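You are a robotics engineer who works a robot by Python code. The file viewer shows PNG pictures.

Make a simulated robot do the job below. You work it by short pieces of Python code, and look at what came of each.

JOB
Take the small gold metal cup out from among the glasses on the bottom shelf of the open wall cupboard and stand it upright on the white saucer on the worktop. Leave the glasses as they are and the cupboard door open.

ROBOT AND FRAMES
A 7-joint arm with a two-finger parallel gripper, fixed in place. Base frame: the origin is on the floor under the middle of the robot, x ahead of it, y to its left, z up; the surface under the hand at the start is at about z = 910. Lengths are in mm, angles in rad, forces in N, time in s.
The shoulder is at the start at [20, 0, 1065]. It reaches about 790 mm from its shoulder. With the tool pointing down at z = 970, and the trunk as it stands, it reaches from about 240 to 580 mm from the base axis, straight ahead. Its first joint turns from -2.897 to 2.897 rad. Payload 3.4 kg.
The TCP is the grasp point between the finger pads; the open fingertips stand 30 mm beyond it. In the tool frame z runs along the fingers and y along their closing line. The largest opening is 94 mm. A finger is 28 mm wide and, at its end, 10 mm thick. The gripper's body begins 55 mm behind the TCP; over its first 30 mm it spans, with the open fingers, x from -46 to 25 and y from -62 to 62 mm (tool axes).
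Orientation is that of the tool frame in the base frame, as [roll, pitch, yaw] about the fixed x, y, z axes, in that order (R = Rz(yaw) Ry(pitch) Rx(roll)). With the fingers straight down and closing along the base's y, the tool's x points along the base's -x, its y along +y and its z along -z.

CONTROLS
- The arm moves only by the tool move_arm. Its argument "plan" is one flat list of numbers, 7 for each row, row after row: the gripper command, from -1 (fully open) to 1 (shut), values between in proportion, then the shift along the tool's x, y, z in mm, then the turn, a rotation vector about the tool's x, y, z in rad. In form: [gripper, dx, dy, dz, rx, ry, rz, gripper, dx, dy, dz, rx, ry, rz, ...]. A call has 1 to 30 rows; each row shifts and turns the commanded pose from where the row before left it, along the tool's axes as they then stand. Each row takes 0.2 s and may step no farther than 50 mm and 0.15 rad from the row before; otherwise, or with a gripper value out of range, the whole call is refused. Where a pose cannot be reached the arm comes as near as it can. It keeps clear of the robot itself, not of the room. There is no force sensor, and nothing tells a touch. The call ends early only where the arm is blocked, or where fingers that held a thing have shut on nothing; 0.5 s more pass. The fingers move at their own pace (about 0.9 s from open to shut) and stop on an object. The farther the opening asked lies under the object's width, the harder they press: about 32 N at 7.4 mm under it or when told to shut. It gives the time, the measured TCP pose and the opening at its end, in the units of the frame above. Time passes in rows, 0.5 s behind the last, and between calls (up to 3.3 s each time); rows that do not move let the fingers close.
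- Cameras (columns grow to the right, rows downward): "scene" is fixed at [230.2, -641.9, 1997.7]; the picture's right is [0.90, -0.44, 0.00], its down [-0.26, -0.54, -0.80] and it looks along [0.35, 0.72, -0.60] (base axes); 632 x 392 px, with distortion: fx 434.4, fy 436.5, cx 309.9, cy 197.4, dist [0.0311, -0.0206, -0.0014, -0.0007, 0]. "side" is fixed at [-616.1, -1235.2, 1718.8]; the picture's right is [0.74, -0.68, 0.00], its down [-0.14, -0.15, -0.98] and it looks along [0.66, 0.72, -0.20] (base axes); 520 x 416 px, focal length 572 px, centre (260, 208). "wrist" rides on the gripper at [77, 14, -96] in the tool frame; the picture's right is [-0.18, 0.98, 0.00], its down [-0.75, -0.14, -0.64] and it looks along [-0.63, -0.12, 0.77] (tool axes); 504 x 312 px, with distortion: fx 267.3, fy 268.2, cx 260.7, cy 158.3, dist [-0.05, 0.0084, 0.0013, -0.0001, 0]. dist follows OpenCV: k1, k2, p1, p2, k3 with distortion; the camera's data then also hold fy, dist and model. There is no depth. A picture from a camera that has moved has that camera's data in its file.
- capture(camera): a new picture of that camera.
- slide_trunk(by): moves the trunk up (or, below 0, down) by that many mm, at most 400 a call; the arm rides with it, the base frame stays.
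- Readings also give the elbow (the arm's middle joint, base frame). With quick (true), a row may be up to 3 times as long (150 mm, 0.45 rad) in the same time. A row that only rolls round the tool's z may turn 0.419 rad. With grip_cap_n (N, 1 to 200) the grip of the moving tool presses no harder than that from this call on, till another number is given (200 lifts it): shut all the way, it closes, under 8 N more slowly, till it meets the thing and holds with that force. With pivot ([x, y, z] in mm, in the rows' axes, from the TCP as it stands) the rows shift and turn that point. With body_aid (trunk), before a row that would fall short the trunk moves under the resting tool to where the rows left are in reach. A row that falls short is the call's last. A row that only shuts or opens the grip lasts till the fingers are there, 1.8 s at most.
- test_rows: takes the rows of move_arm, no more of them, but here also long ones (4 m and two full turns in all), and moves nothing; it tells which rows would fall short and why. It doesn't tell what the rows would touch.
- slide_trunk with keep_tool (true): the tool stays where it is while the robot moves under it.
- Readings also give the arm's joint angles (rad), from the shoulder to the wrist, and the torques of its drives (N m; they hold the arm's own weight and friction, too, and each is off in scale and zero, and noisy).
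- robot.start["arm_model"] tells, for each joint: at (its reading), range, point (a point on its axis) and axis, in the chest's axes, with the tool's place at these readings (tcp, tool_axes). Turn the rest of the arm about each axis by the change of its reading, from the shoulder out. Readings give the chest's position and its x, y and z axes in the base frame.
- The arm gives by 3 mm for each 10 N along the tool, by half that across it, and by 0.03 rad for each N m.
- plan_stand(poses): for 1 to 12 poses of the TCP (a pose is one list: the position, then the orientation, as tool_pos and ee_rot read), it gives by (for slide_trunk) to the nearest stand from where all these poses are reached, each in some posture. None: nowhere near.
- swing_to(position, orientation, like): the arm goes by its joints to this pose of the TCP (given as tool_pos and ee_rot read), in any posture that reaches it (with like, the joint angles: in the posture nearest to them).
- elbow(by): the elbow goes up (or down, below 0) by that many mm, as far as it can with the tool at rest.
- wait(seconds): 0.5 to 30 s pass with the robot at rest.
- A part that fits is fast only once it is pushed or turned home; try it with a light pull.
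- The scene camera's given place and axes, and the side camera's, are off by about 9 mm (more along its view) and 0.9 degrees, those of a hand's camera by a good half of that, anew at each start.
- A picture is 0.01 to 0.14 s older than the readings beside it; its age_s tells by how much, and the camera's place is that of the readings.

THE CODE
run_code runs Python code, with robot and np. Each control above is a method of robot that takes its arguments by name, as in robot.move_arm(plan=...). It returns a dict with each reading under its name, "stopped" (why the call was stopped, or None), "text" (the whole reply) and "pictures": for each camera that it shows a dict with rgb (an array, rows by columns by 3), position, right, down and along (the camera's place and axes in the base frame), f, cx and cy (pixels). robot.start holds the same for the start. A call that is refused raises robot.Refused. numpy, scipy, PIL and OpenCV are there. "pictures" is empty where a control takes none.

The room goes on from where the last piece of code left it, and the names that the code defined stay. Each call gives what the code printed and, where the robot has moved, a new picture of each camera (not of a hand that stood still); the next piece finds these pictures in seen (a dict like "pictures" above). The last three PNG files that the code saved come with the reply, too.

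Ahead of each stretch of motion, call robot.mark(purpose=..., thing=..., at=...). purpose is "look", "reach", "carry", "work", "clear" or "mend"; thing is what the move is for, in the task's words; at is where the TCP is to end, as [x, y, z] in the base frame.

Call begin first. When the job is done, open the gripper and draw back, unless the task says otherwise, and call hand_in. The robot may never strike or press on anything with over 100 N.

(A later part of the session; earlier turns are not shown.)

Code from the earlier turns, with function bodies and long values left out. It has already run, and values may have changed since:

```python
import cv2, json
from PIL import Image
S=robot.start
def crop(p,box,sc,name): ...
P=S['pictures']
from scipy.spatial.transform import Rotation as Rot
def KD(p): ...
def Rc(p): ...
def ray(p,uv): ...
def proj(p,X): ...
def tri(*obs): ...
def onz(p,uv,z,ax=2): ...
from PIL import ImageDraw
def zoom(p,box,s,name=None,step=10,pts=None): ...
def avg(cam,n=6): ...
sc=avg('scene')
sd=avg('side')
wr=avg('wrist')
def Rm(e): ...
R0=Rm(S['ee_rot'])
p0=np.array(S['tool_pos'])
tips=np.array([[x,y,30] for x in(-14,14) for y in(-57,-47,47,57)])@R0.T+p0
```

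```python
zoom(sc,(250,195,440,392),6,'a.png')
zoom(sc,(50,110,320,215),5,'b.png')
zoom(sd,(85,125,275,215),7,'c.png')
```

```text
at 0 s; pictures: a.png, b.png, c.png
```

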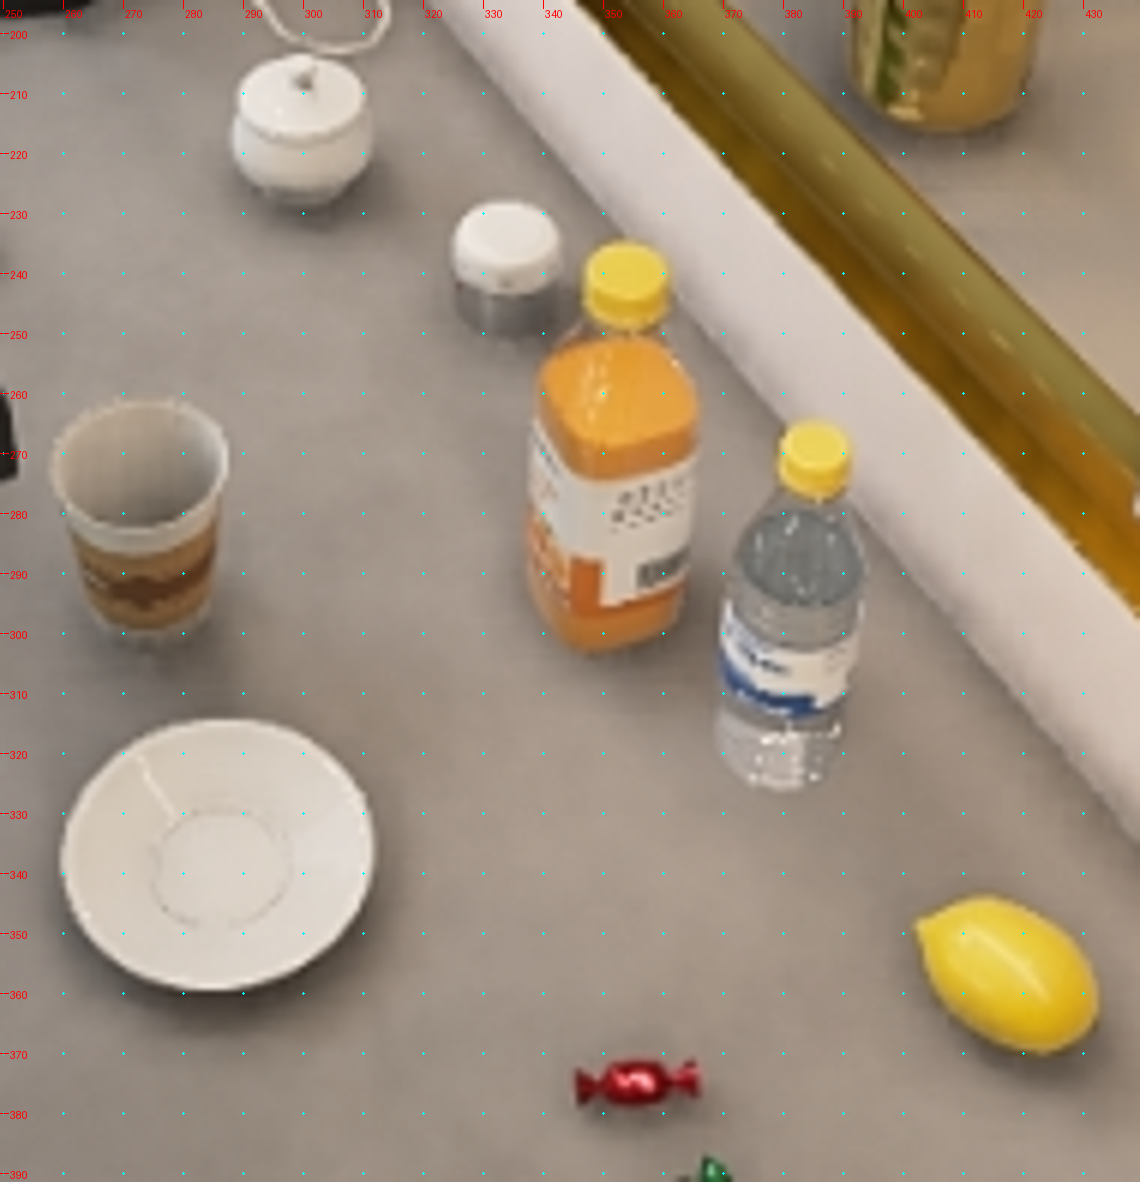

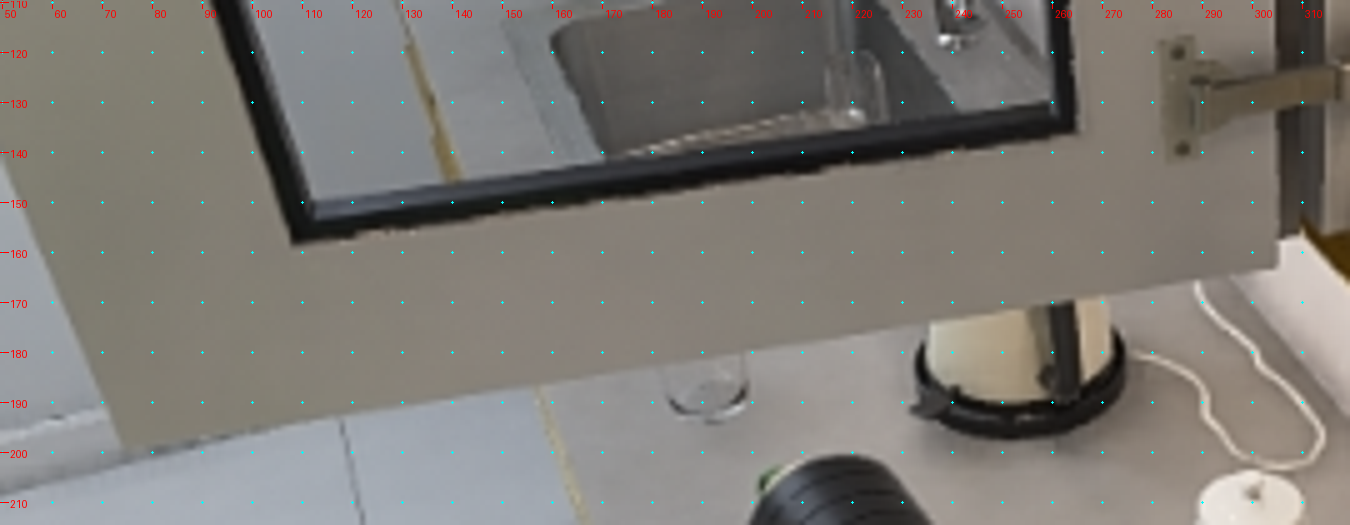

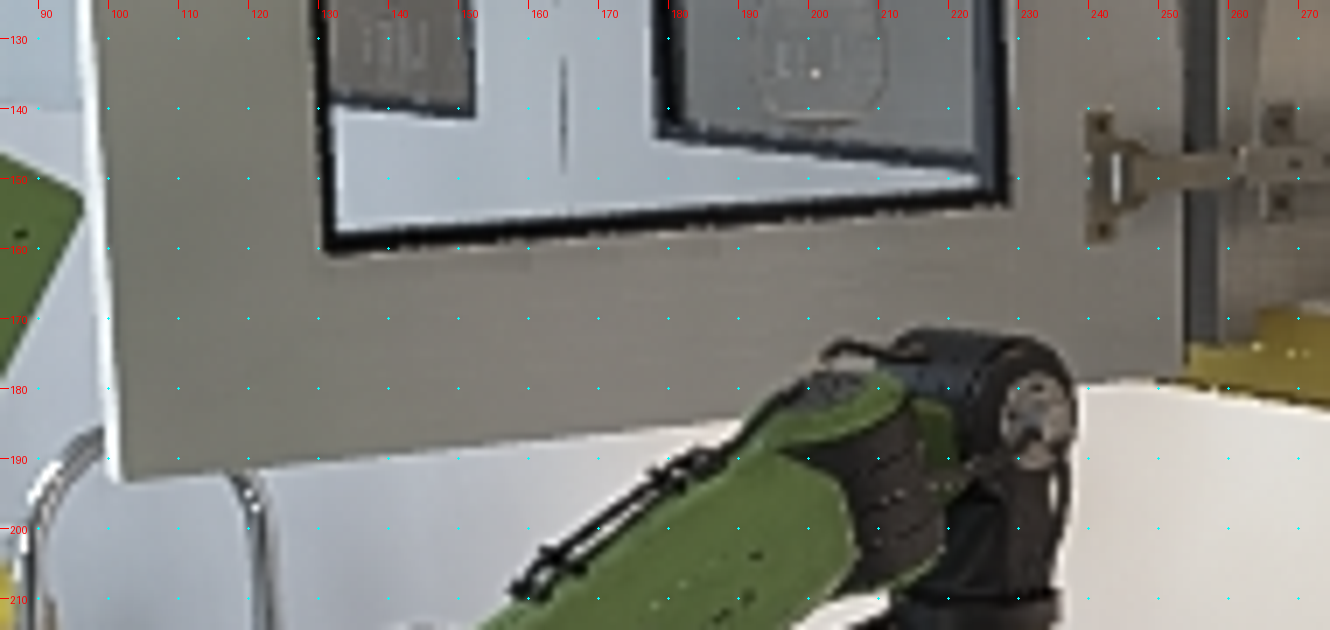

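```python
from scipy.optimize import least_squares
def corr(p,x):
    q=dict(p); R=Rc(p); q['position']=np.array(p['position'])+R.T@x[:3]
    Rn=Rot.from_rotvec(x[3:6]).as_matrix()@R
    q['right'],q['down'],q['along']=Rn; return q
V={'sc':(sc,0),'sd':(sd,1),'w0':(wr,2)}
L={'hdt':{'sc':(285.2,120),'sd':(241.9,142.2)},'hdb':{'sc':(286,139.2),'sd':(242.1,157.3)},
'hpt':{'sc':(329.5,113.8),'sd':(267.5,141.8)},'hpb':{'sc':(329,129.3),'sd':(267.5,153.3)},
'ha1':{'sc':(331,123.5),'sd':(269.4,147.7)},'ha2':{'sc':(340.2,121.2),'sd':(274.7,147.3)},
'gshelf':{'sc':(321.3,52),'sd':(261.7,98.3)},'shelfL':{'sc':(324,147.7),'sd':(264,168.3)},
'doorfree':{'sc':(74,199.3),'sd':(101.7,193.2)},'winL':{'sc':(108,158.4),'sd':(130.6,161)},'winR':{'sc':(264.6,136),'sd':(228.5,153.8)},
'ocap':{'sc':(354,239.3),'sd':(287.3,259.3)},'wcap':{'sc':(385.5,269),'sd':(318.5,270.5)},'knob':{'sc':(300.5,205.5),'sd':(221,274.5)},
'paper':{'sc':(272.8,272),'sd':(221.5,301)},'well':{'sc':(286.2,339),'sd':(246,347),'w0':(321.3,85.7)},
'red':{'sc':(355.5,374.9),'sd':(314.6,353.8),'w0':(237.8,155.3)},'green':{'sd':(325.6,361.2),'w0':(209.6,154.3)},
'lemon':{'sc':(417.7,356.8),'sd':(358.8,335.8),'w0':(239,215)},'rim':{'sc':(411.5,169.4),'sd':(335.5,144.4)},
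'postR':{'sc':(438.6,279.3),'sd':(368.7,183)}}
def T(v): return R0@np.array(v,float)+p0
KN=[('sc',T((14,-56,30)),(236,326.7),1),('sc',T((-14,-56,30)),(248.8,322),1),
('sd',T((14,-56,30)),(233.5,270.2),.7),('sd',T((-14,-56,30)),(241.5,268.2),.7),('sd',T((14,47,30)),(210.8,262.4),.7),('sd',T((-14,47,30)),(218.2,260.5),.7),
('w0',T((14,-47,30)),(170.5,119),2),('w0',T((-14,-47,30)),(188.5,159),2),('w0',T((14,47,30)),(354,86.5),2),('w0',T((-14,47,30)),(353,133),2)]
def BA(extra=None,ex0=[]):
    names=list(L); X0=np.array([tri(*[(V[k][0],uv) for k,uv in L[n].items()])[0] for n in names])
    def unpack(x):
        C={k:corr(p,x[6*i:6*i+6]) for k,(p,i) in V.items()}
        X=dict(zip(names,x[18:18+3*len(names)].reshape(-1,3))); return C,X,x[18+3*len(names):]
    def f(x):
        C,X,e=unpack(x); r=[]
        for i,s in enumerate((1,1,.55)):
            r+=list(x[6*i:6*i+3]/(np.array([5,5,8])*s))+list(x[6*i+3:6*i+6]/(.009*s))
        for n in names:
            for k,uv in L[n].items(): r+=list((proj(C[k],X[n])[0]-uv)/(.5 if k in('sc','sd') else .8))
        for k,Y,uv,s in KN: r+=list((proj(C[k],Y)[0]-uv)/s)
        r+=[(X['winL'][2]-X['winR'][2])/1,(X['red'][2]-X['green'][2])/1,(X['red'][2]-918)/4]
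        if extra: r+=list(extra(C,X,e))
        return np.array(r)
    res=least_squares(f,np.r_[np.zeros(18),X0.ravel(),ex0],x_scale='jac',loss='soft_l1',f_scale=2)
    print('cost',res.cost,len(res.fun)); print(res.x[:18].reshape(3,6).round(4))
    return (*unpack(res.x),res.x[:18])
np.set_printoptions(suppress=True,linewidth=150)
C,X,_,cal=BA()
for n in X: print(n,X[n].round(1),[ (proj(C[k],X[n])[0]-uv).round(1) for k,uv in L[n].items()])
```

```text
cost 6.212489214243609 131
[[ 0.3982 -1.9742 -0.195   0.0053 -0.0024 -0.0026]
 [ 0.5139 -1.313  -0.545  -0.0038  0.0054 -0.0047]
 [-0.879  -4.3291  3.8307 -0.0003 -0.0011 -0.0038]]
hdt [ 551.1  135.7 1566.6] [array([0., 0.]), array([-0.1, -0.1])]
hdb [ 551.9  137.  1519.1] [array([0.1, 0.1]), array([-0.2, -0.1])]
hpt [ 654.3  128.3 1561.9] [array([0., 0.]), array([-0., -0.])]
hpb [ 653.4  127.1 1524.5] [array([-0., -0.]), array([0.1, 0. ])]
ha1 [ 653.   117.7 1543.4] [array([-0., -0.]), array([0., 0.])]
ha2 [ 676.8  118.3 1543.3] [array([0., 0.]), array([-0.1, -0. ])]
gshelf [ 632.2  130.  1700.6] [array([-0.1, -0.1]), array([0.2, 0.1])]
shelfL [ 645.3  134.5 1475. ] [array([-0.2, -0.1]), array([0.3, 0.1])]
doorfree [ 107.2  215.8 1448.2] [array([0., 0.]), array([-0., -0.])]
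winL [ 193.5  200.7 1532.1] [array([-0.,  0.]), array([-0. , -0.1])]
winR [ 506.9  149.  1532.2] [array([0.1, 0. ]), array([-0.1,  0. ])]
ocap [ 749.2  131.4 1145.1] [array([0.2, 0.1]), array([-0.3, -0.1])]
wcap [ 777.5    9.4 1126.1] [array([0.1, 0.1]), array([-0.2, -0. ])]
knob [753.4 512.1 997. ] [array([-0.2, -0.1]), array([0.2, 0.1])]
paper [ 529.3  227.7 1020.7] [array([0.1, 0. ]), array([-0.1, -0. ])]
well [496.5  62.6 918.2] [array([-0.5,  0.2]), array([0.1, 0.2]), array([0.2, 0.9])]
red [ 619.8 -120.9  920.1] [array([0.1, 0. ]), array([-0.1, -0.1]), array([-0. , -0.2])]
green [ 606.1 -179.   920.3] [array([0.1, 0.1]), array([ 0.1, -0.1])]
lemon [ 791.  -158.9  940.4] [array([ 0.1, -0. ]), array([ 0. , -0.1]), array([-0. , -0.3])]
rim [ 676.8 -139.8 1568.8] [array([0.1, 0. ]), array([-0.1, -0. ])]
postR [ 619.1 -308.5 1479.5] [array([-0.1, -0. ]), array([0.2, 0. ])]
at 0 s; pictures: none, as the robot has not moved
```

```python
csc,csd,cw=C['sc'],C['sd'],C['w0']
print('shelf edge',[onz(csc,uv,1475) for uv in[(324,147.7),(380,204.5),(441,266)]])
print('glass shelf edge',[onz(csc,uv,1700.6) for uv in[(321.3,52),(470,151.5)]])
print('rim',[onz(csc,uv,1568.8) for uv in[(394.5,168),(429,171.5),(411,160.3),(413,178.5)]])
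for a,b in [((368.7,102.5),(296.5,122.5)),((387.5,116),(312.5,123.5)),((422.5,107),(330,122.5)),((446,122),(346,123.3))]:
    print('foot',tri((csc,a),(csd,b)))
for uv in [(368.7,102.5),(387.5,116),(422.5,107),(446,122),(403,95),(390.5,82),(453,98)]: print('foot',onz(csc,uv,1627))
for uv in [(365.7,140),(383,154.5),(416.3,145),(437,160.5),(397.5,131.5),(466,150)]: print('bowl',onz(csc,uv,1545))
print('right glass',[onz(csc,uv,1477) for uv in[(443.8,223),(446,228),(450.5,231)]],[onz(csd,uv,1477) for uv in[(360.5,175.5),(368,175)]])
def circ(c,r,n=40): a=np.linspace(0,2*np.pi,n,endpoint=False); return np.array(c)+np.c_[r*np.cos(a),r*np.sin(a),0*a]
cc=X['rim']
pts=np.r_[circ(cc,30.5),circ([cc[0],cc[1],1484],29),circ([cc[0],cc[1],1475],23)]
zoom(csc,(360,130,480,250),9,'a.png',pts=proj(csc,pts))
zoom(csd,(300,115,385,195),12,'b.png',pts=proj(csd,pts))
print('saucer',[onz(csc,uv,930) for uv in[(259.5,338),(311.8,335.5),(287,314),(285,359.5)]])
print('well',[onz(csc,uv,918) for uv in[(274.7,340),(297.7,338)]])
print('counter edge',onz(csc,(199,305),910),onz(csc,(226,390),910),onz(cw,(0,38),910),onz(cw,(140,1),910))
```

```text
shelf edge [array([ 645.4,  133.8, 1475. ]), array([ 644.9, -103.4, 1475. ]), array([ 644.8, -284.6, 1475. ])]
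glass shelf edge [array([ 632.1,  129.4, 1700.6]), array([ 634.1, -292.5, 1700.6])]
rim [array([ 652.2, -122.5, 1568.8]), array([ 700.4, -158.6, 1568.8]), array([ 694. , -114.7, 1568.8]), array([ 662. , -163.8, 1568.8])]
foot (array([ 684.7,   25.9, 1625.9]), [1.0, 1.0])
foot (array([ 685.9,  -39.6, 1625.5]), [0.0, 0.0])
foot (array([ 768.1,  -38.2, 1625.4]), [0.3, 0.3])
foot (array([ 768.4, -104.4, 1624.8]), [1.3, 1.3])
foot [ 683.4   22.6 1627. ]
foot [ 684.1  -42.  1627. ]
foot [ 765.7  -40.5 1627. ]
foot [ 765.7 -108.9 1627. ]
foot [ 764.3   21.3 1627. ]
foot [ 779.2   87.6 1627. ]
foot [ 845.1  -34.9 1627. ]
bowl [ 682.2   19.6 1545. ]
bowl [ 682.8  -44.  1545. ]
bowl [ 764.   -43.3 1545. ]
bowl [ 764.1 -108.4 1545. ]
bowl [ 762.4   20.3 1545. ]
bowl [ 840.8 -103.1 1545. ]
right glass [array([ 718.1, -202.9, 1477. ]), array([ 712.6, -215.6, 1477. ]), array([ 714.5, -225.5, 1477. ])] [array([ 729.1, -194.5, 1477. ]), array([ 753.1, -203.5, 1477. ])]
saucer [array([428. ,  91.3, 930. ]), array([565.4,  33.2, 930. ]), array([531.4, 132.9, 930. ]), array([466.5,  -2.6, 930. ])]
well [array([467. ,  74.1, 918. ]), array([529. ,  51.1, 918. ])]
counter edge [304.6 299.6 910. ] [298.   -3.2 910. ] [ 308.4 -452.8  910. ] [ 308.9 -197.1  910. ]
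at 0 s; pictures: a.png, b.png
```

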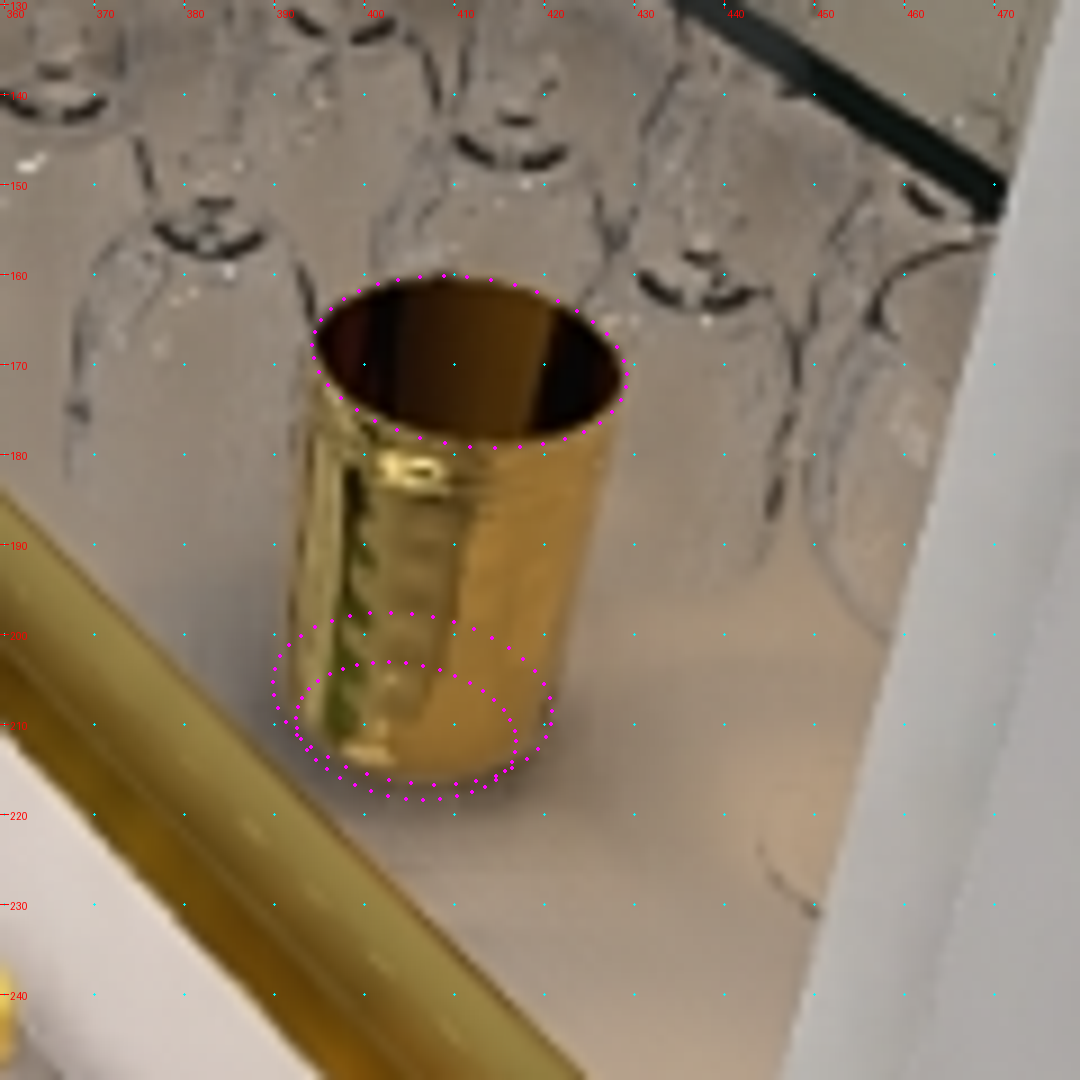

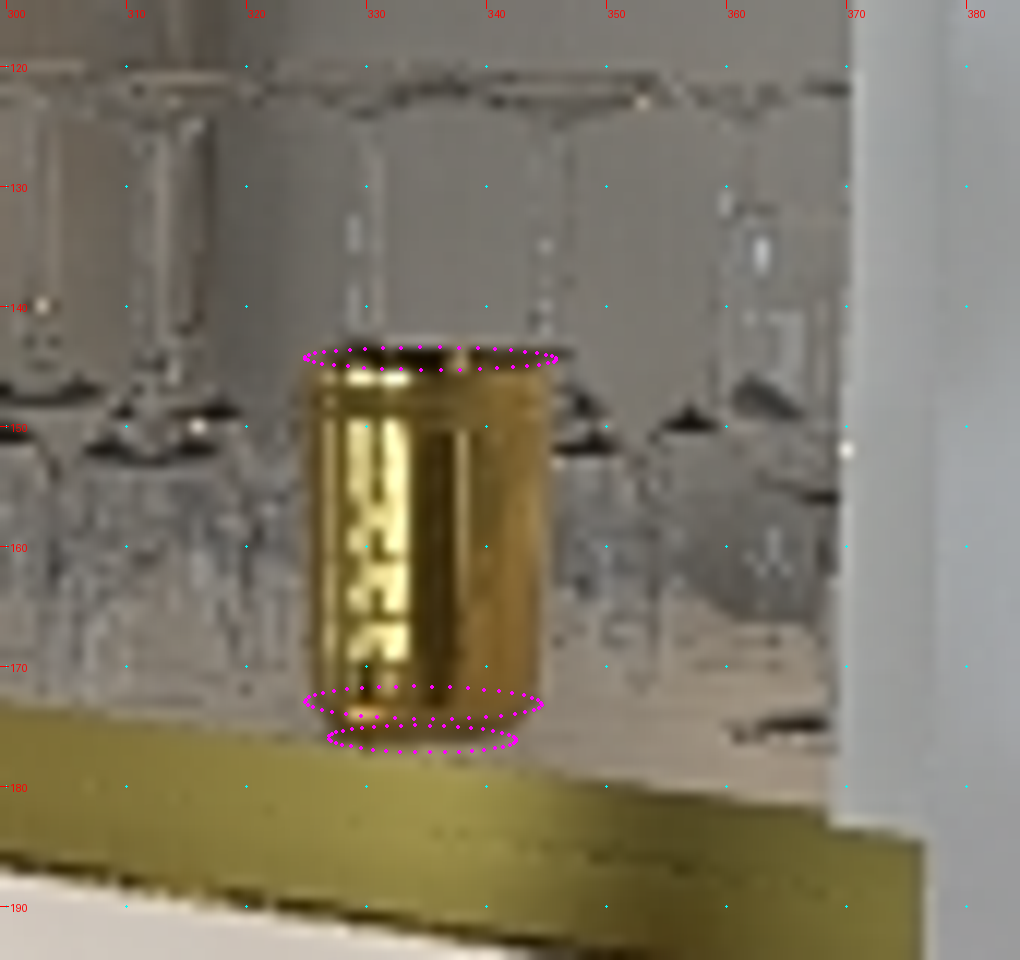

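```python
AM=S['arm_model']; q0=np.array(AM['at']); rng=np.array(AM['range'])
CH=np.array(S['chest position']); CA=np.array(S['chest axes']).T
def fk(q,h=0):
    R=np.eye(3);t=np.zeros(3);J=[]
    for i in range(7):
        a=np.array(AM['axis'][i]);a=a/np.linalg.norm(a);p=np.array(AM['point'][i])
        J.append(R@p+t)
        Ri=Rot.from_rotvec(a*(q[i]-q0[i])).as_matrix(); t=t+R@(p-Ri@p); R=R@Ri
    o=CH+[0,0,h]
    return CA@(R@np.array(AM['tcp'])+t)+o, CA@R@np.array(AM['tool_axes']).T, np.array(J)@CA.T+o
def ori(tilt,yaw):
    t,y=np.radians([tilt,yaw]); z=np.array([np.cos(t)*np.cos(y),np.cos(t)*np.sin(y),-np.sin(t)])
    yy=np.array([np.sin(y),-np.cos(y),0]); return np.c_[np.cross(yy,z),yy,z]
def ik(p,R,h,qi,w=.5):
    def f(q):
        a,b,_=fk(q,h); return np.r_[a-p,300*Rot.from_matrix(R.T@b).as_rotvec(),w*(q-qi)]
    r=least_squares(f,np.clip(qi,rng[:,0]+.11,rng[:,1]-.11),bounds=(rng[:,0]+.1,rng[:,1]-.1)); return r.x,np.linalg.norm(r.fun[:6])
for s in(1,-1):
  for tilt in (5,10):
    for p,yaw in [((540,-120,1555),-8),((670,-139,1535),-8),((560,-120,1560),-8),((480,-30,1300),0),((490,62,976),0),((490,62,976),8),((490,62,976),20)]:
        q,e=ik(np.array(p),ori(tilt,yaw),195,np.array([.2,.6,0,1.2,0,-.3,s*2.8]))
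        print(s,tilt,p,yaw,q.round(2),round(e,1),fk(q,195)[2][[3,4,5]].round(0).tolist())
def eul(R): return Rot.from_matrix(R).as_euler('xyz').tolist()
print(robot.plan_stand(poses=[[670,-139,1535]+eul(ori(10,-8)),[490,62,976]+eul(ori(10,8))])['text'])
```

```text
1 5 (540, -120, 1555) -8 [ 1.29  0.27  1.31  1.6   0.17 -0.06  2.9 ] 0.0 [[79.0, -81.0, 1569.0], [267.0, -83.0, 1583.0], [338.0, -92.0, 1573.0]]
1 5 (670, -139, 1535) -8 [0.44 0.6  0.43 0.97 0.08 0.12 2.9 ] 0.0 [[215.0, -74.0, 1509.0], [397.0, -99.0, 1551.0], [468.0, -111.0, 1553.0]]
1 5 (560, -120, 1560) -8 [ 1.06  0.29  1.09  1.5   0.16 -0.02  2.9 ] 0.0 [[100.0, -78.0, 1565.0], [287.0, -82.0, 1586.0], [358.0, -92.0, 1578.0]]
1 5 (480, -30, 1300) 0 [ 0.82  0.49  0.84  2.47 -0.01 -1.14  2.77] 1.4 [[156.0, -107.0, 1534.0], [252.0, -54.0, 1381.0], [277.0, -30.0, 1318.0]]
1 5 (490, 62, 976) 0 [-0.    1.53  0.19  1.97 -0.1  -1.85  2.86] 0.0 [[344.0, 8.0, 1241.0], [311.0, 42.0, 1058.0], [286.0, 62.0, 994.0]]
1 5 (490, 62, 976) 8 [-0.38  1.58 -0.42  1.96 -0.71 -1.86  2.9 ] 0.0 [[325.0, 107.0, 1226.0], [316.0, 21.0, 1059.0], [288.0, 34.0, 994.0]]
1 5 (490, 62, 976) 20 [-0.63  1.88 -1.02  1.82 -1.35 -1.91  2.9 ] 18.9 [[281.0, 154.0, 1146.0], [342.0, 1.0, 1055.0], [309.0, 6.0, 992.0]]
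1 10 (540, -120, 1555) -8 [1.23 0.26 1.26 1.52 0.19 0.1  2.9 ] 0.0 [[83.0, -76.0, 1569.0], [270.0, -80.0, 1596.0], [340.0, -92.0, 1591.0]]
1 10 (670, -139, 1535) -8 [0.39 0.62 0.39 0.84 0.11 0.3  2.9 ] 0.0 [[223.0, -70.0, 1504.0], [400.0, -96.0, 1562.0], [470.0, -111.0, 1571.0]]
1 10 (560, -120, 1560) -8 [0.99 0.28 1.02 1.42 0.19 0.14 2.9 ] 0.0 [[104.0, -73.0, 1565.0], [289.0, -80.0, 1599.0], [360.0, -92.0, 1596.0]]
1 10 (480, -30, 1300) 0 [ 0.31  0.31  0.11  2.45 -0.35 -0.98  2.78] 0.0 [[148.0, -36.0, 1556.0], [248.0, -51.0, 1397.0], [278.0, -30.0, 1336.0]]
1 10 (490, 62, 976) 0 [ 0.04  1.48  0.23  2.02 -0.12 -1.76  2.8 ] 0.0 [[345.0, -4.0, 1256.0], [313.0, 38.0, 1075.0], [288.0, 62.0, 1012.0]]
1 10 (490, 62, 976) 8 [-0.38  1.52 -0.43  2.01 -0.71 -1.76  2.9 ] 0.0 [[327.0, 106.0, 1245.0], [317.0, 21.0, 1077.0], [290.0, 34.0, 1012.0]]
1 10 (490, 62, 976) 20 [-0.65  1.86 -1.03  1.87 -1.37 -1.84  2.9 ] 19.7 [[280.0, 160.0, 1151.0], [340.0, 4.0, 1065.0], [306.0, 9.0, 1002.0]]
-1 5 (540, -120, 1555) -8 [-0.68  0.33 -1.44  1.57 -0.61 -0.14 -2.9 ] 0.0 [[127.0, 42.0, 1564.0], [269.0, -80.0, 1589.0], [338.0, -92.0, 1573.0]]
-1 5 (670, -139, 1535) -8 [ 0.1   0.6  -0.41  0.94 -0.32  0.08 -2.9 ] 0.0 [[227.0, -33.0, 1508.0], [397.0, -102.0, 1554.0], [468.0, -111.0, 1553.0]]
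-1 5 (560, -120, 1560) -8 [-0.5   0.32 -1.18  1.48 -0.52 -0.09 -2.9 ] 0.0 [[136.0, 27.0, 1562.0], [288.0, -80.0, 1590.0], [358.0, -92.0, 1578.0]]
-1 5 (480, -30, 1300) 0 [ 0.86  0.74  1.37  2.47  1.04 -1.1  -2.9 ] 9.9 [[191.0, -146.0, 1494.0], [257.0, -8.0, 1384.0], [284.0, -24.0, 1319.0]]
-1 5 (490, 62, 976) 0 [ 0.34  1.8   0.88  1.89  1.23 -1.91 -2.9 ] 6.8 [[321.0, -79.0, 1167.0], [320.0, 74.0, 1057.0], [291.0, 58.0, 994.0]]
-1 5 (490, 62, 976) 8 [ 0.07  1.55  0.34  1.97  0.61 -1.85 -2.9 ] 0.0 [[343.0, -10.0, 1234.0], [311.0, 53.0, 1059.0], [288.0, 34.0, 994.0]]
-1 5 (490, 62, 976) 20 [-0.29  1.56 -0.24  1.95  0.28 -1.88 -2.64] 0.0 [[332.0, 84.0, 1232.0], [312.0, 32.0, 1052.0], [298.0, -8.0, 994.0]]
-1 10 (540, -120, 1555) -8 [-0.6   0.29 -1.32  1.49 -0.59  0.03 -2.9 ] 0.0 [[122.0, 30.0, 1567.0], [270.0, -83.0, 1601.0], [340.0, -92.0, 1591.0]]
-1 10 (670, -139, 1535) -8 [ 0.15  0.63 -0.34  0.81 -0.32  0.27 -2.9 ] 0.0 [[232.0, -43.0, 1502.0], [399.0, -105.0, 1564.0], [470.0, -111.0, 1571.0]]
-1 10 (560, -120, 1560) -8 [-0.4   0.29 -1.05  1.39 -0.51  0.08 -2.9 ] 0.0 [[134.0, 16.0, 1564.0], [289.0, -83.0, 1603.0], [360.0, -92.0, 1596.0]]
-1 10 (480, -30, 1300) 0 [ 0.91  0.89  1.66  2.47  1.31 -0.92 -2.9 ] 9.5 [[200.0, -176.0, 1465.0], [249.0, -7.0, 1398.0], [283.0, -21.0, 1336.0]]
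-1 10 (490, 62, 976) 0 [ 0.4   1.83  1.    1.94  1.37 -1.84 -2.9 ] 5.0 [[315.0, -91.0, 1161.0], [321.0, 75.0, 1072.0], [291.0, 58.0, 1009.0]]
-1 10 (490, 62, 976) 8 [ 0.05  1.49  0.32  2.02  0.59 -1.75 -2.9 ] 0.0 [[345.0, -5.0, 1253.0], [312.0, 54.0, 1077.0], [290.0, 34.0, 1012.0]]
-1 10 (490, 62, 976) 20 [-0.34  1.52 -0.29  2.    0.31 -1.8  -2.56] 0.0 [[328.0, 100.0, 1243.0], [311.0, 38.0, 1066.0], [300.0, -7.0, 1012.0]]
by: None
at 0 s; pictures: scene, wrist, side
```

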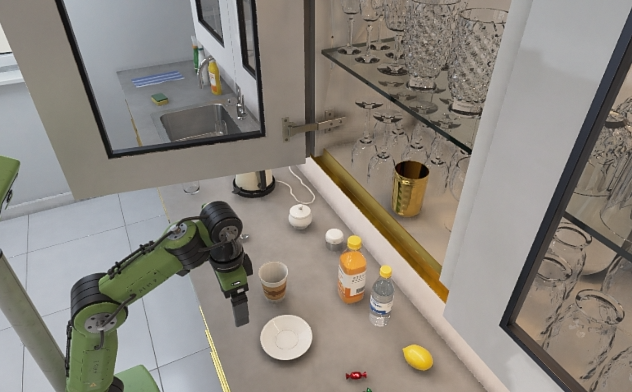

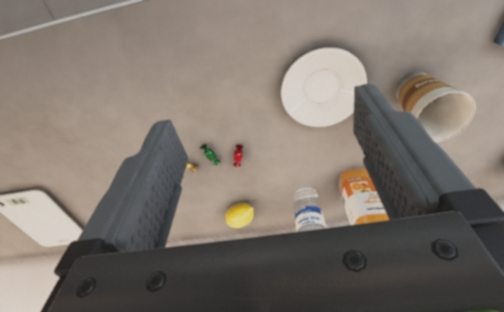

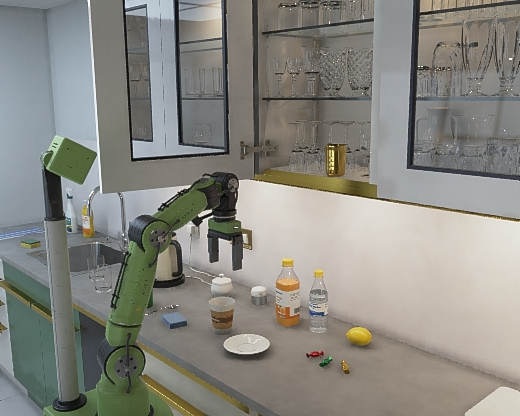

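```python
for tilt in (0,5,10,15):
    for p,yaw in [((560,-120,1555),-8),((670,-139,1535),-8),((490,62,976),0)]:
        print(tilt,p,robot.plan_stand(poses=[list(p)+eul(ori(tilt,yaw))])['text'])
def rows_from(p,R,poses,g):
    out=[];p=np.array(p,float)
    for i,(pn,Rn) in enumerate(poses):
        gi=g[i] if hasattr(g,'__len__') else g
        out+=[float(gi)]+(R.T@(np.array(pn)-p)).tolist()+Rot.from_matrix(R.T@Rn).as_rotvec().tolist(); p,R=np.array(pn,float),Rn
    return out
# dry run (as if the trunk were 190 higher)
H=190
qg,e=ik(np.array([570,-125,1550]),ori(10,-8),H,np.array([.8,.3,.8,1.3,0,.1,2.9]))
print(qg,e)
def jpath(qa,qb,h,n,pa,Ra,pb,Rb):
    A=fk(qa,h);B=fk(qb,h);out=[]
    for s in np.linspace(0,1,n+1)[1:]:
        p,R,_=fk(qa+(qb-qa)*s,h)
        dp=(1-s)*(pa-A[0])+s*(pb-B[0]); dr=(1-s)*Rot.from_matrix(A[1].T@Ra).as_rotvec()+s*Rot.from_matrix(B[1].T@Rb).as_rotvec()
        out.append((p+dp,R@Rot.from_rotvec(dr).as_matrix()))
    return out
ps=jpath(q0,qg,0,26,p0,R0,np.array([570,-125,1550-H]),ori(10,-8))
print([p.round(0).tolist() for p,_ in ps[::3]])
ps+=[((670,-139,1535-H),ori(10,-8)),((665,-139,1555-H),ori(10,-8)),((540,-120,1555-H),ori(10,-8))]
print(robot.test_rows(plan=rows_from(p0,R0,ps,-1))['text'])
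```

```text
solution.py:74: UserWarning: Gimbal lock detected. Setting third angle to zero since it is not possible to uniquely determine all angles.
0 (560, -120, 1555) by: 200.0
0 (670, -139, 1535) by: 200.0
0 (490, 62, 976) by: 0.0
5 (560, -120, 1555) by: 200.0
5 (670, -139, 1535) by: 200.0
5 (490, 62, 976) by: 0.0
10 (560, -120, 1555) by: 200.0
10 (670, -139, 1535) by: None
10 (490, 62, 976) by: 0.0
15 (560, -120, 1555) by: 200.0
15 (670, -139, 1535) by: None
15 (490, 62, 976) by: 0.0
[0.91017041 0.30375809 0.92093411 1.39000774 0.16550753 0.13249241 2.90197   ] 0.0009652782198907968
[[364.0, -19.0, 1269.0], [402.0, -20.0, 1263.0], [439.0, -23.0, 1262.0], [473.0, -31.0, 1267.0], [503.0, -42.0, 1276.0], [528.0, -57.0, 1290.0], [548.0, -75.0, 1307.0], [562.0, -95.0, 1328.0], [569.0, -117.0, 1352.0]]
every row is in reach
at 0 s; pictures: scene, wrist, side
```

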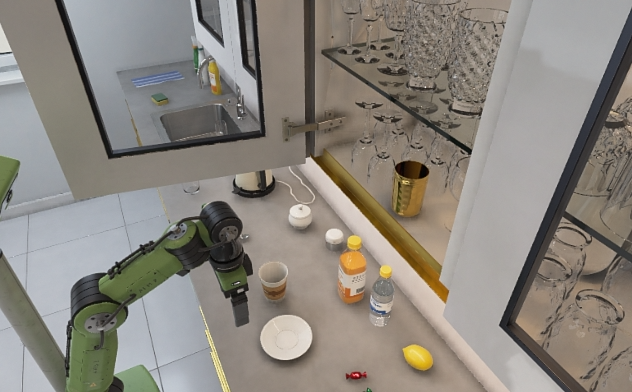

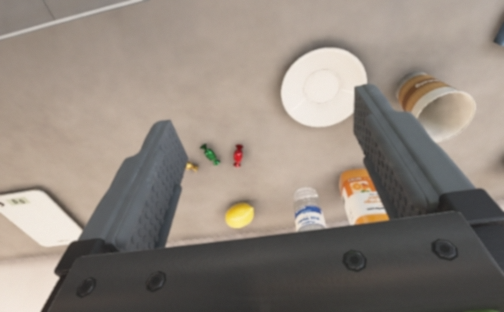

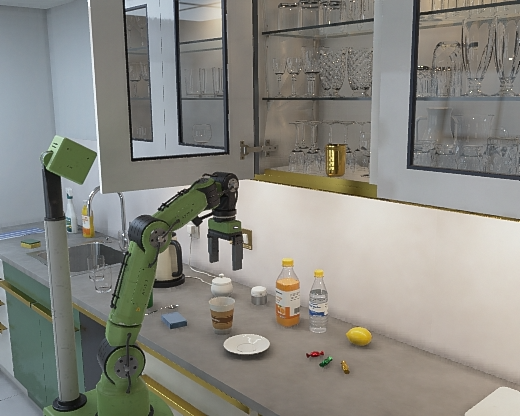

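```python
for uv in[(252.5,273),(251,260),(246,254),(248,289)]:
    print(uv,[ (R0.T@(onz(csc,uv,y,1)-p0)).round(0) for y in(-19,-45,-75)])
H=200
for tilt in (5,8):
    pre=np.array([560,-122,1560]); Rg=ori(tilt,-9)
    qg,e=ik(pre,Rg,H,np.array([.8,.3,.8,1.3,0,.1,2.9]))
    ps=jpath(q0,qg,0,22,p0,R0,pre-[0,0,H],Rg)
    ps+=[((675,-140,1548-H),Rg),((672,-140,1570-H),Rg),((540,-120,1570-H),Rg),((520,-80,1400-H),ori(tilt,-8)),((500,0,1200-H),ori(tilt,-4)),((490,62,1060-H),ori(tilt,0)),((490,62,985-H),ori(tilt,0))]
    print(tilt,qg.round(2),robot.test_rows(plan=rows_from(p0,R0,ps,-1))['text'])
    print(ik(np.array([672,-140,1570]),Rg,H,qg))
```

```text
(252.5, 273) [array([-49.,   0., -45.]), array([-41., -26., -73.]), array([ -33.,  -56., -106.])]
(251, 260) [array([-49.,   0., -83.]), array([ -41.,  -26., -110.]), array([ -33.,  -56., -141.])]
(246, 254) [array([ -40.,    0., -104.]), array([ -33.,  -26., -130.]), array([ -25.,  -56., -160.])]
(248, 289) [array([-35.,   0.,  -2.]), array([-28., -26., -32.]), array([-21., -56., -67.])]
5 [ 1.06  0.29  1.1   1.52  0.19 -0.05  2.9 ] would fall short: row 27, 28 (row 27: joint 5, 7 at its end (1 is at the shoulder); short by 172.0 mm and 0.035 rad; another posture of the arm reaches the last pose; with body_aid the robot looks for a place from which the rows are in reach)
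(array([0.45873447, 0.68576773, 0.74617664, 0.7200499 , 0.33548408, 0.23716746, 2.6199701 ]), np.float64(0.006660746454962801))
8 [1.03 0.29 1.07 1.47 0.21 0.05 2.9 ] would fall short: row 27, 28 (row 27: joint 5, 7 at its end (1 is at the shoulder); short by 169.0 mm and 0.052 rad; another posture of the arm reaches the last pose; with body_aid the robot looks for a place from which the rows are in reach)
(array([0.38213984, 0.69952042, 0.60506566, 0.60583364, 0.31681479, 0.37878813, 2.67000122]), np.float64(0.009392635678691235))
at 0 s; pictures: scene, wrist, side
```

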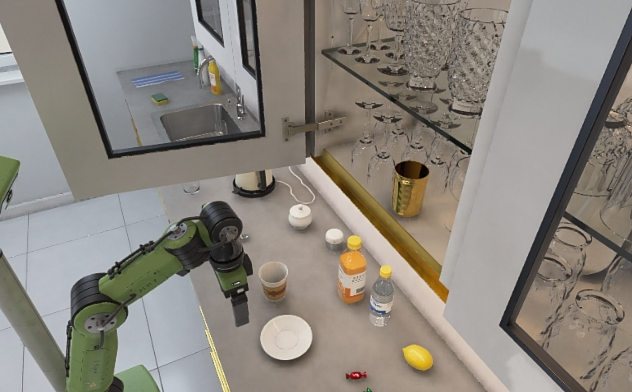

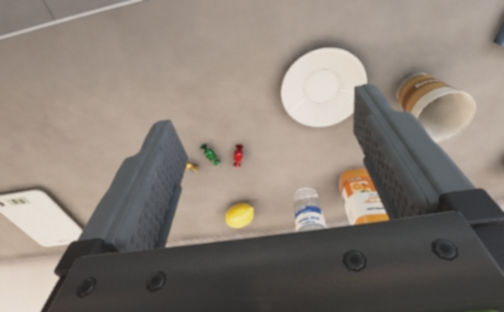

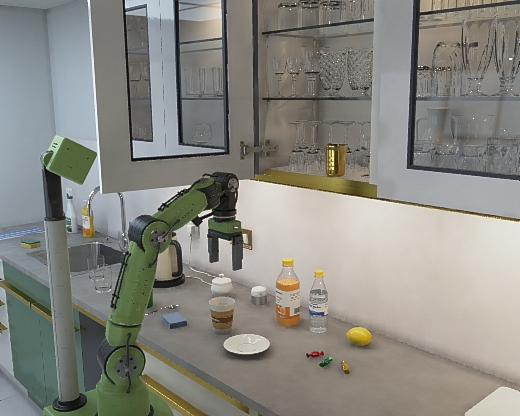

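```python
tilt=8
pre=np.array([560,-122,1560]); Rg=ori(tilt,-9)
for s in (1,-1):
    qg,e=ik(pre,Rg,H,np.array([.8,.3,.8,1.3,0,.1,2.9]) if s>0 else np.array([-.4,.3,-1,1.3,-.5,.1,-2.9]))
    base=jpath(q0,qg,0,24,p0,R0,pre-[0,0,H],Rg)+[((675,-140,1548-H),Rg),((672,-140,1570-H),Rg),((540,-120,1570-H),Rg)]
    for h2 in (200,0,-100,-180):
        for yaw in ((-20,-9,0) if s>0 else (0,10,20)):
            ps=base+[((496,62,1060-h2),ori(tilt,yaw)),((496,62,985-h2),ori(tilt,yaw)),((470,62,1090-h2),ori(tilt,yaw))]
            print(s,h2,yaw,robot.test_rows(plan=rows_from(p0,R0,ps,-1))['text'][:140])
```

```text
1 200 -20 would fall short: row 28, 29, 30 (row 28: joint 5, 7 at its end (1 is at the shoulder); short by 374.0 mm and 0.14 rad; another posture of t
1 200 -9 would fall short: row 28, 29, 30 (row 28: joint 5, 7 at its end (1 is at the shoulder); short by 347.0 mm and 0.0 rad; another posture of th
1 200 0 would fall short: row 28, 29 (row 28: joint 5, 7 at its end (1 is at the shoulder); short by 316.0 mm and 0.087 rad; another posture of the 
1 0 -20 would fall short: row 28, 29, 30 (row 28: joint 5, 7 at its end (1 is at the shoulder); short by 216.0 mm and 0.105 rad; another posture of 
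1 0 -9 would fall short: row 28, 29, 30 (row 28: joint 5, 7 at its end (1 is at the shoulder); short by 193.0 mm and 0.0 rad; another posture of th
1 0 0 would fall short: row 28, 29, 30 (row 28: joint 5, 7 at its end (1 is at the shoulder); short by 160.0 mm and 0.052 rad; another posture of 
1 -100 -20 would fall short: row 28, 29, 30 (row 28: joint 5, 7 at its end (1 is at the shoulder); short by 148.0 mm and 0.087 rad; another posture of 
1 -100 -9 would fall short: row 28, 29, 30 (row 28: joint 5, 7 at its end (1 is at the shoulder); short by 123.0 mm and 0.0 rad; another posture of th
1 -100 0 would fall short: row 28, 29, 30 (row 28: joint 5, 7 at its end (1 is at the shoulder); short by 91.0 mm and 0.035 rad; another posture of t
1 -180 -20 would fall short: row 28, 29, 30 (row 28: joint 5, 7 at its end (1 is at the shoulder); short by 98.0 mm and 0.07 rad; another posture of th
1 -180 -9 would fall short: row 28, 29, 30 (row 28: joint 5, 7 at its end (1 is at the shoulder); short by 69.0 mm and 0.0 rad; another posture of the
1 -180 0 would fall short: row 28, 29, 30 (row 28: joint 5, 7 at its end (1 is at the shoulder); short by 31.0 mm and 0.017 rad; another posture of t
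-1 200 0 would fall short: row 28 (row 28: joint 5, 7 at its end (1 is at the shoulder); short by 285.0 mm and 0.087 rad; another posture of the arm 
-1 200 10 would fall short: row 28, 29, 30 (row 28: joint 5, 7 at its end (1 is at the shoulder); short by 358.0 mm and 0.227 rad; another posture of 
-1 200 20 would fall short: row 28, 29, 30 (row 28: joint 5, 7 at its end (1 is at the shoulder); short by 387.0 mm and 0.349 rad; another posture of 
-1 0 0 every row is in reach
-1 0 10 would fall short: row 28, 29, 30 (row 28: joint 5, 7 at its end (1 is at the shoulder); short by 182.0 mm and 0.175 rad; another posture of 
-1 0 20 would fall short: row 28, 29, 30 (row 28: joint 5, 7 at its end (1 is at the shoulder); short by 215.0 mm and 0.314 rad; another posture of 
-1 -100 0 every row is in reach
-1 -100 10 would fall short: row 28, 29, 30 (row 28: joint 5, 7 at its end (1 is at the shoulder); short by 90.0 mm and 0.105 rad; another posture of t
-1 -100 20 would fall short: row 28, 29, 30 (row 28: joint 5, 7 at its end (1 is at the shoulder); short by 136.0 mm and 0.262 rad; another posture of 
-1 -180 0 every row is in reach
-1 -180 10 would fall short: row 29, 30 (row 29: joint 5, 7 at its end (1 is at the shoulder); short by 67.0 mm and 0.0 rad; another posture of the arm
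-1 -180 20 would fall short: row 28, 29, 30 (row 28: joint 5, 7 at its end (1 is at the shoulder); short by 69.0 mm and 0.157 rad; another posture of t
at 0 s; pictures: scene, wrist, side
```

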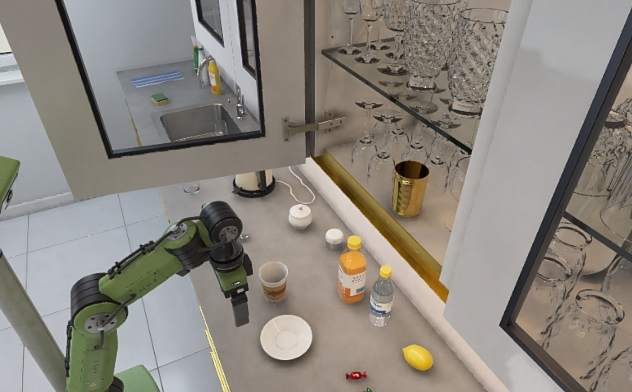

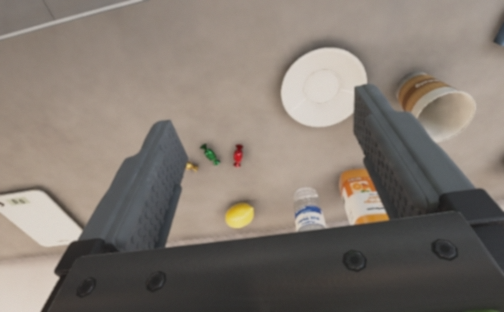

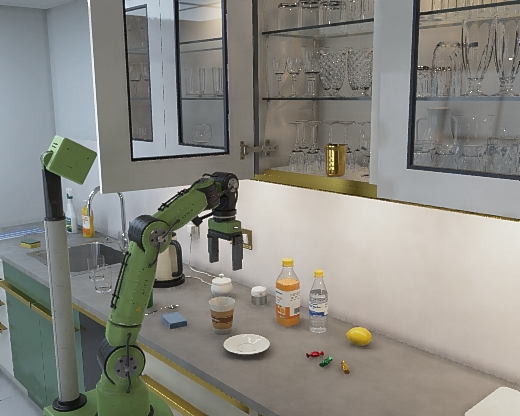

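```python
def ik3(p,R,h,q3,qi):
    def f(q):
        a,b,_=fk(q,h); return np.r_[a-p,300*Rot.from_matrix(R.T@b).as_rotvec(),300*(q[2]-q3)]
    r=least_squares(f,qi); return r.x,np.linalg.norm(r.fun)
for p,yaw,h in [((672,-140,1560),-9,200),((550,-120,1570),-9,200),((496,62,1060),0,-180),((496,62,985),-15,-180),((496,62,985),0,-180),((496,62,985),15,-180),((496,62,985),30,-180),((496,62,985),-15,0),((496,62,985),0,0),((496,62,985),20,0)]:
    print(p,yaw,h)
    for q3 in(-1.3,-.9,-.5,0,.5,.9,1.3):
        q,e=ik3(np.array(p),ori(8,yaw),h,q3,np.array([q3*.8,.4,q3,1.6,0,-.3,3.14]))
        print('   ',q.round(2),round(e,1),fk(q,h)[2][3].round(0))
```

```text
(672, -140, 1560) -9 200
    [ 0.13  0.84 -1.3   0.28 -0.82  0.04  4.33] 1.6 [ 260.  -64. 1474.]
    [ 0.08  0.75 -0.9   0.53 -0.65  0.2   3.89] 0.0 [ 254.  -45. 1486.]
    [ 0.12  0.67 -0.5   0.67 -0.41  0.29  3.54] 0.0 [ 242.  -43. 1498.]
    [ 0.25  0.63 -0.    0.74 -0.1   0.33  3.16] 0.0 [ 232.  -54. 1505.]
    [0.39 0.66 0.5  0.73 0.22 0.32 2.79] 0.0 [ 232.  -69. 1502.]
    [0.46 0.73 0.9  0.64 0.48 0.27 2.46] 0.0 [ 239.  -77. 1492.]
    [0.43 0.82 1.3  0.44 0.72 0.16 2.04] 0.0 [ 255.  -70. 1478.]
(550, -120, 1570) -9 200
    [-0.58  0.32 -1.3   1.44 -0.57  0.01  3.42] 0.0 [ 131.   33. 1568.]
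    [-0.38  0.21 -0.9   1.46 -0.37  0.05  3.29] 0.0 [ 114.    9. 1576.]
    [-0.1   0.17 -0.5   1.47 -0.25  0.07  3.21] 0.0 [ 105.   -8. 1578.]
    [ 0.29  0.15 -0.    1.48 -0.13  0.08  3.13] 0.0 [ 100.  -23. 1579.]
    [ 0.69  0.17  0.5   1.48 -0.02  0.09  3.06] 0.0 [  96.  -39. 1578.]
    [0.97 0.21 0.9  1.48 0.1  0.08 2.98] 0.0 [  93.  -57. 1576.]
    [1.17 0.32 1.3  1.47 0.3  0.06 2.85] 0.0 [  94.  -87. 1569.]
(496, 62, 1060) 0 -180
    [-1.45  0.15 -1.3   2.13  0.14 -0.44  3.37] 0.0 [  61.   53. 1203.]
    [-1.14  0.08 -0.9   2.13  0.26 -0.44  3.35] 0.0 [  65.   32. 1205.]
    [-0.78  0.06 -0.5   2.13  0.3  -0.44  3.34] 0.0 [  67.   23. 1205.]
    [-0.31  0.05  0.    2.13  0.34 -0.44  3.34] 0.0 [  69.   16. 1205.]
    [ 0.16  0.06  0.5   2.13  0.38 -0.44  3.33] 0.0 [  72.    9. 1205.]
    [ 0.53  0.08  0.9   2.13  0.42 -0.44  3.32] 0.0 [  75.    0. 1205.]
    [ 0.84  0.15  1.3   2.13  0.53 -0.45  3.3 ] 0.0 [  83.  -19. 1203.]
(496, 62, 985) -15 -180
    [-1.4   0.65 -1.3   2.21  0.28 -0.45  3.97] 0.0 [  88.  194. 1136.]
    [-1.22  0.46 -0.9   2.2   0.59 -0.46  3.94] 0.0 [ 102.  143. 1165.]
    [-0.96  0.37 -0.5   2.2   0.8  -0.46  3.92] 0.0 [ 118.  109. 1175.]
    [-0.59  0.34 -0.    2.2   0.99 -0.47  3.91] 0.0 [ 136.   77. 1178.]
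    [-0.22  0.37  0.5   2.19  1.19 -0.49  3.89] 0.0 [ 158.   48. 1175.]
    [ 0.04  0.46  0.9   2.19  1.39 -0.5   3.88] 0.0 [ 183.   21. 1165.]
    [ 1.74 -1.11  1.3   2.21 -0.39 -0.45  4.03] 0.0 [ 102.  274. 1039.]
(496, 62, 985) 0 -180
    [-1.25  0.45 -1.3   2.29 -0.1  -0.73  3.5 ] 0.0 [  99.  131. 1171.]
    [-1.04  0.3  -0.9   2.29  0.16 -0.73  3.5 ] 0.0 [ 103.   85. 1187.]
    [-0.74  0.23 -0.5   2.29  0.31 -0.73  3.5 ] 0.0 [ 108.   58. 1192.]
    [-0.34  0.21  0.    2.29  0.45 -0.73  3.5 ] 0.0 [ 116.   33. 1193.]
    [ 0.07  0.23  0.5   2.29  0.59 -0.73  3.51] 0.0 [ 125.   10. 1192.]
    [ 0.36  0.3   0.9   2.29  0.75 -0.73  3.51] 0.0 [ 138.  -15. 1187.]
    [ 0.58  0.45  1.3   2.29  1.01 -0.73  3.51] 0.0 [ 164.  -53. 1171.]
(496, 62, 985) 15 -180
    [-0.83  0.45 -1.3   2.29 -1.03 -0.73  2.76] 0.0 [ 147.   88. 1171.]
    [-0.62  0.3  -0.9   2.29 -0.76 -0.73  2.77] 0.0 [ 131.   45. 1187.]
    [-0.32  0.23 -0.5   2.29 -0.6  -0.73  2.77] 0.0 [ 125.   18. 1192.]
    [ 0.08  0.21  0.    2.29 -0.46 -0.73  2.77] 0.0 [ 121.   -8. 1193.]
    [ 0.49  0.23  0.5   2.29 -0.33 -0.73  2.77] 0.0 [ 120.  -34. 1192.]
    [ 0.78  0.3   0.9   2.29 -0.17 -0.73  2.77] 0.0 [ 122.  -62. 1187.]
    [ 1.    0.45  1.3   2.29  0.1  -0.73  2.78] 0.0 [ 130. -107. 1171.]
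(496, 62, 985) 30 -180
    [-2.   -1.11 -1.3   2.2   0.39 -0.45  2.25] 0.0 [ 169. -244. 1038.]
    [-0.3   0.46 -0.9   2.18 -1.39 -0.5   2.4 ] 0.0 [ 183.   22. 1165.]
    [-0.03  0.37 -0.5   2.19 -1.19 -0.48  2.39] 0.0 [ 166.  -11. 1175.]
    [ 0.33  0.34 -0.    2.2  -1.   -0.47  2.37] 0.0 [ 153.  -45. 1178.]
    [ 0.7   0.37  0.5   2.2  -0.8  -0.46  2.36] 0.0 [ 143.  -81. 1175.]
    [ 0.96  0.46  0.9   2.2  -0.6  -0.45  2.34] 0.0 [ 136. -118. 1164.]
    [ 1.14  0.65  1.3   2.21 -0.29 -0.44  2.31] 0.0 [ 135. -170. 1136.]
(496, 62, 985) -15 0
    [-1.33  1.56 -1.3   2.3   0.17 -0.7   4.81] 0.0 [ 131.  305. 1061.]
    [-1.18  1.27 -0.9   2.3   0.67 -0.7   4.82] 0.0 [ 166.  280. 1141.]
    [-0.95  1.09 -0.5   2.3   1.09 -0.7   4.83] 0.0 [ 208.  235. 1187.]
    [-0.15  1.02 -0.    2.3  -1.52 -1.98  1.69] 0.0 [ 310.   44. 1206.]
    [ 0.18  1.09  0.5   2.3  -1.08 -1.98  1.69] 0.0 [ 319.  -36. 1188.]
    [ 0.4   1.27  0.9   2.3  -0.67 -1.99  1.68] 0.0 [ 320.  -97. 1142.]
    [ 0.07  1.56  1.3   2.31  2.89 -0.67  4.82] 0.0 [ 345.   11. 1061.]
(496, 62, 985) 0 0
    [-0.75  1.33 -1.3   2.44 -1.95 -1.44  2.4 ] 0.0 [ 275.  190. 1133.]
    [-1.02  1.45 -0.9   2.41  1.16 -1.16  5.39] 0.0 [ 211.  262. 1083.]
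    [-0.35  0.93 -0.5   2.41 -1.26 -1.55  2.28] 0.0 [ 286.   80. 1234.]
    [-0.01  0.89  0.    2.4  -0.97 -1.58  2.18] 0.0 [ 292.    3. 1242.]
    [ 0.33  0.98  0.5   2.39 -0.67 -1.61  2.06] 0.0 [ 295.  -76. 1220.]
    [ 0.57  1.18  0.9   2.39 -0.38 -1.63  1.94] 0.0 [ 293. -141. 1169.]
    [ 0.73  1.51  1.3   2.39 -0.02 -1.63  1.8 ] 0.0 [ 283. -189. 1076.]
(496, 62, 985) 20 0
    [-0.43  1.6  -1.3   2.45 -3.02 -0.8   1.39] 0.0 [ 327.  106. 1046.]
    [-0.77  1.22 -0.9   2.37  0.52 -1.76  4.47] 0.0 [ 262.  197. 1155.]
    [-0.54  1.03 -0.5   2.37  0.86 -1.74  4.41] 0.0 [ 280.  137. 1204.]
    [-0.21  0.95 -0.    2.38  1.23 -1.71  4.35] 0.0 [ 296.   60. 1225.]
    [ 0.12  1.    0.5   2.4   1.61 -1.68  4.31] 0.0 [ 309.  -17. 1213.]
    [ 0.84  1.34  0.9   2.37 -0.83 -1.    1.27] 0.0 [ 253. -219. 1120.]
    [ 0.99  1.61  1.3   2.37 -0.25 -1.02  1.38] 0.0 [ 225. -250. 1045.]
at 0 s; pictures: none, as the robot has not moved
```

```python
for gy in(-9,-6):
    pre=np.array([560,-140+117*np.tan(np.radians(-gy)),1562]); Rg=ori(8,gy)
    qg,e=ik(pre,Rg,H,np.array([.8,.3,.8,1.3,0,.1,2.9]))
    b0=jpath(q0,qg,0,23,p0,R0,pre-[0,0,H],Rg)
    rr=np.array(rows_from(p0,R0,b0,-1)).reshape(-1,7); print(np.linalg.norm(rr[:,4:],axis=1).max(),np.linalg.norm(rr[:,1:4],axis=1).max())
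    base=b0+[((675,-140,1546-H),Rg),((672,-140,1566-H),Rg),((540,pre[1],1570-H),Rg)]
    for h2 in (-140,-180):
        for yaw in (12,15):
            ps=base+[((496,62,1060-h2),ori(tilt,yaw)),((496,62,980-h2),ori(tilt,yaw)),((440,50,1100-h2),ori(tilt,yaw))]
            print(gy,h2,yaw,robot.test_rows(plan=rows_from(p0,R0,ps,-1))['text'][:140])
```

```text
0.15238996536042285 15.411100119893566
-9 -140 12 every row is in reach
-9 -140 15 every row is in reach
-9 -180 12 every row is in reach
-9 -180 15 every row is in reach
0.15061283379039755 15.148316700722816
-6 -140 12 every row is in reach
-6 -140 15 every row is in reach
-6 -180 12 every row is in reach
-6 -180 15 every row is in reach
at 0 s; pictures: scene, wrist, side
```

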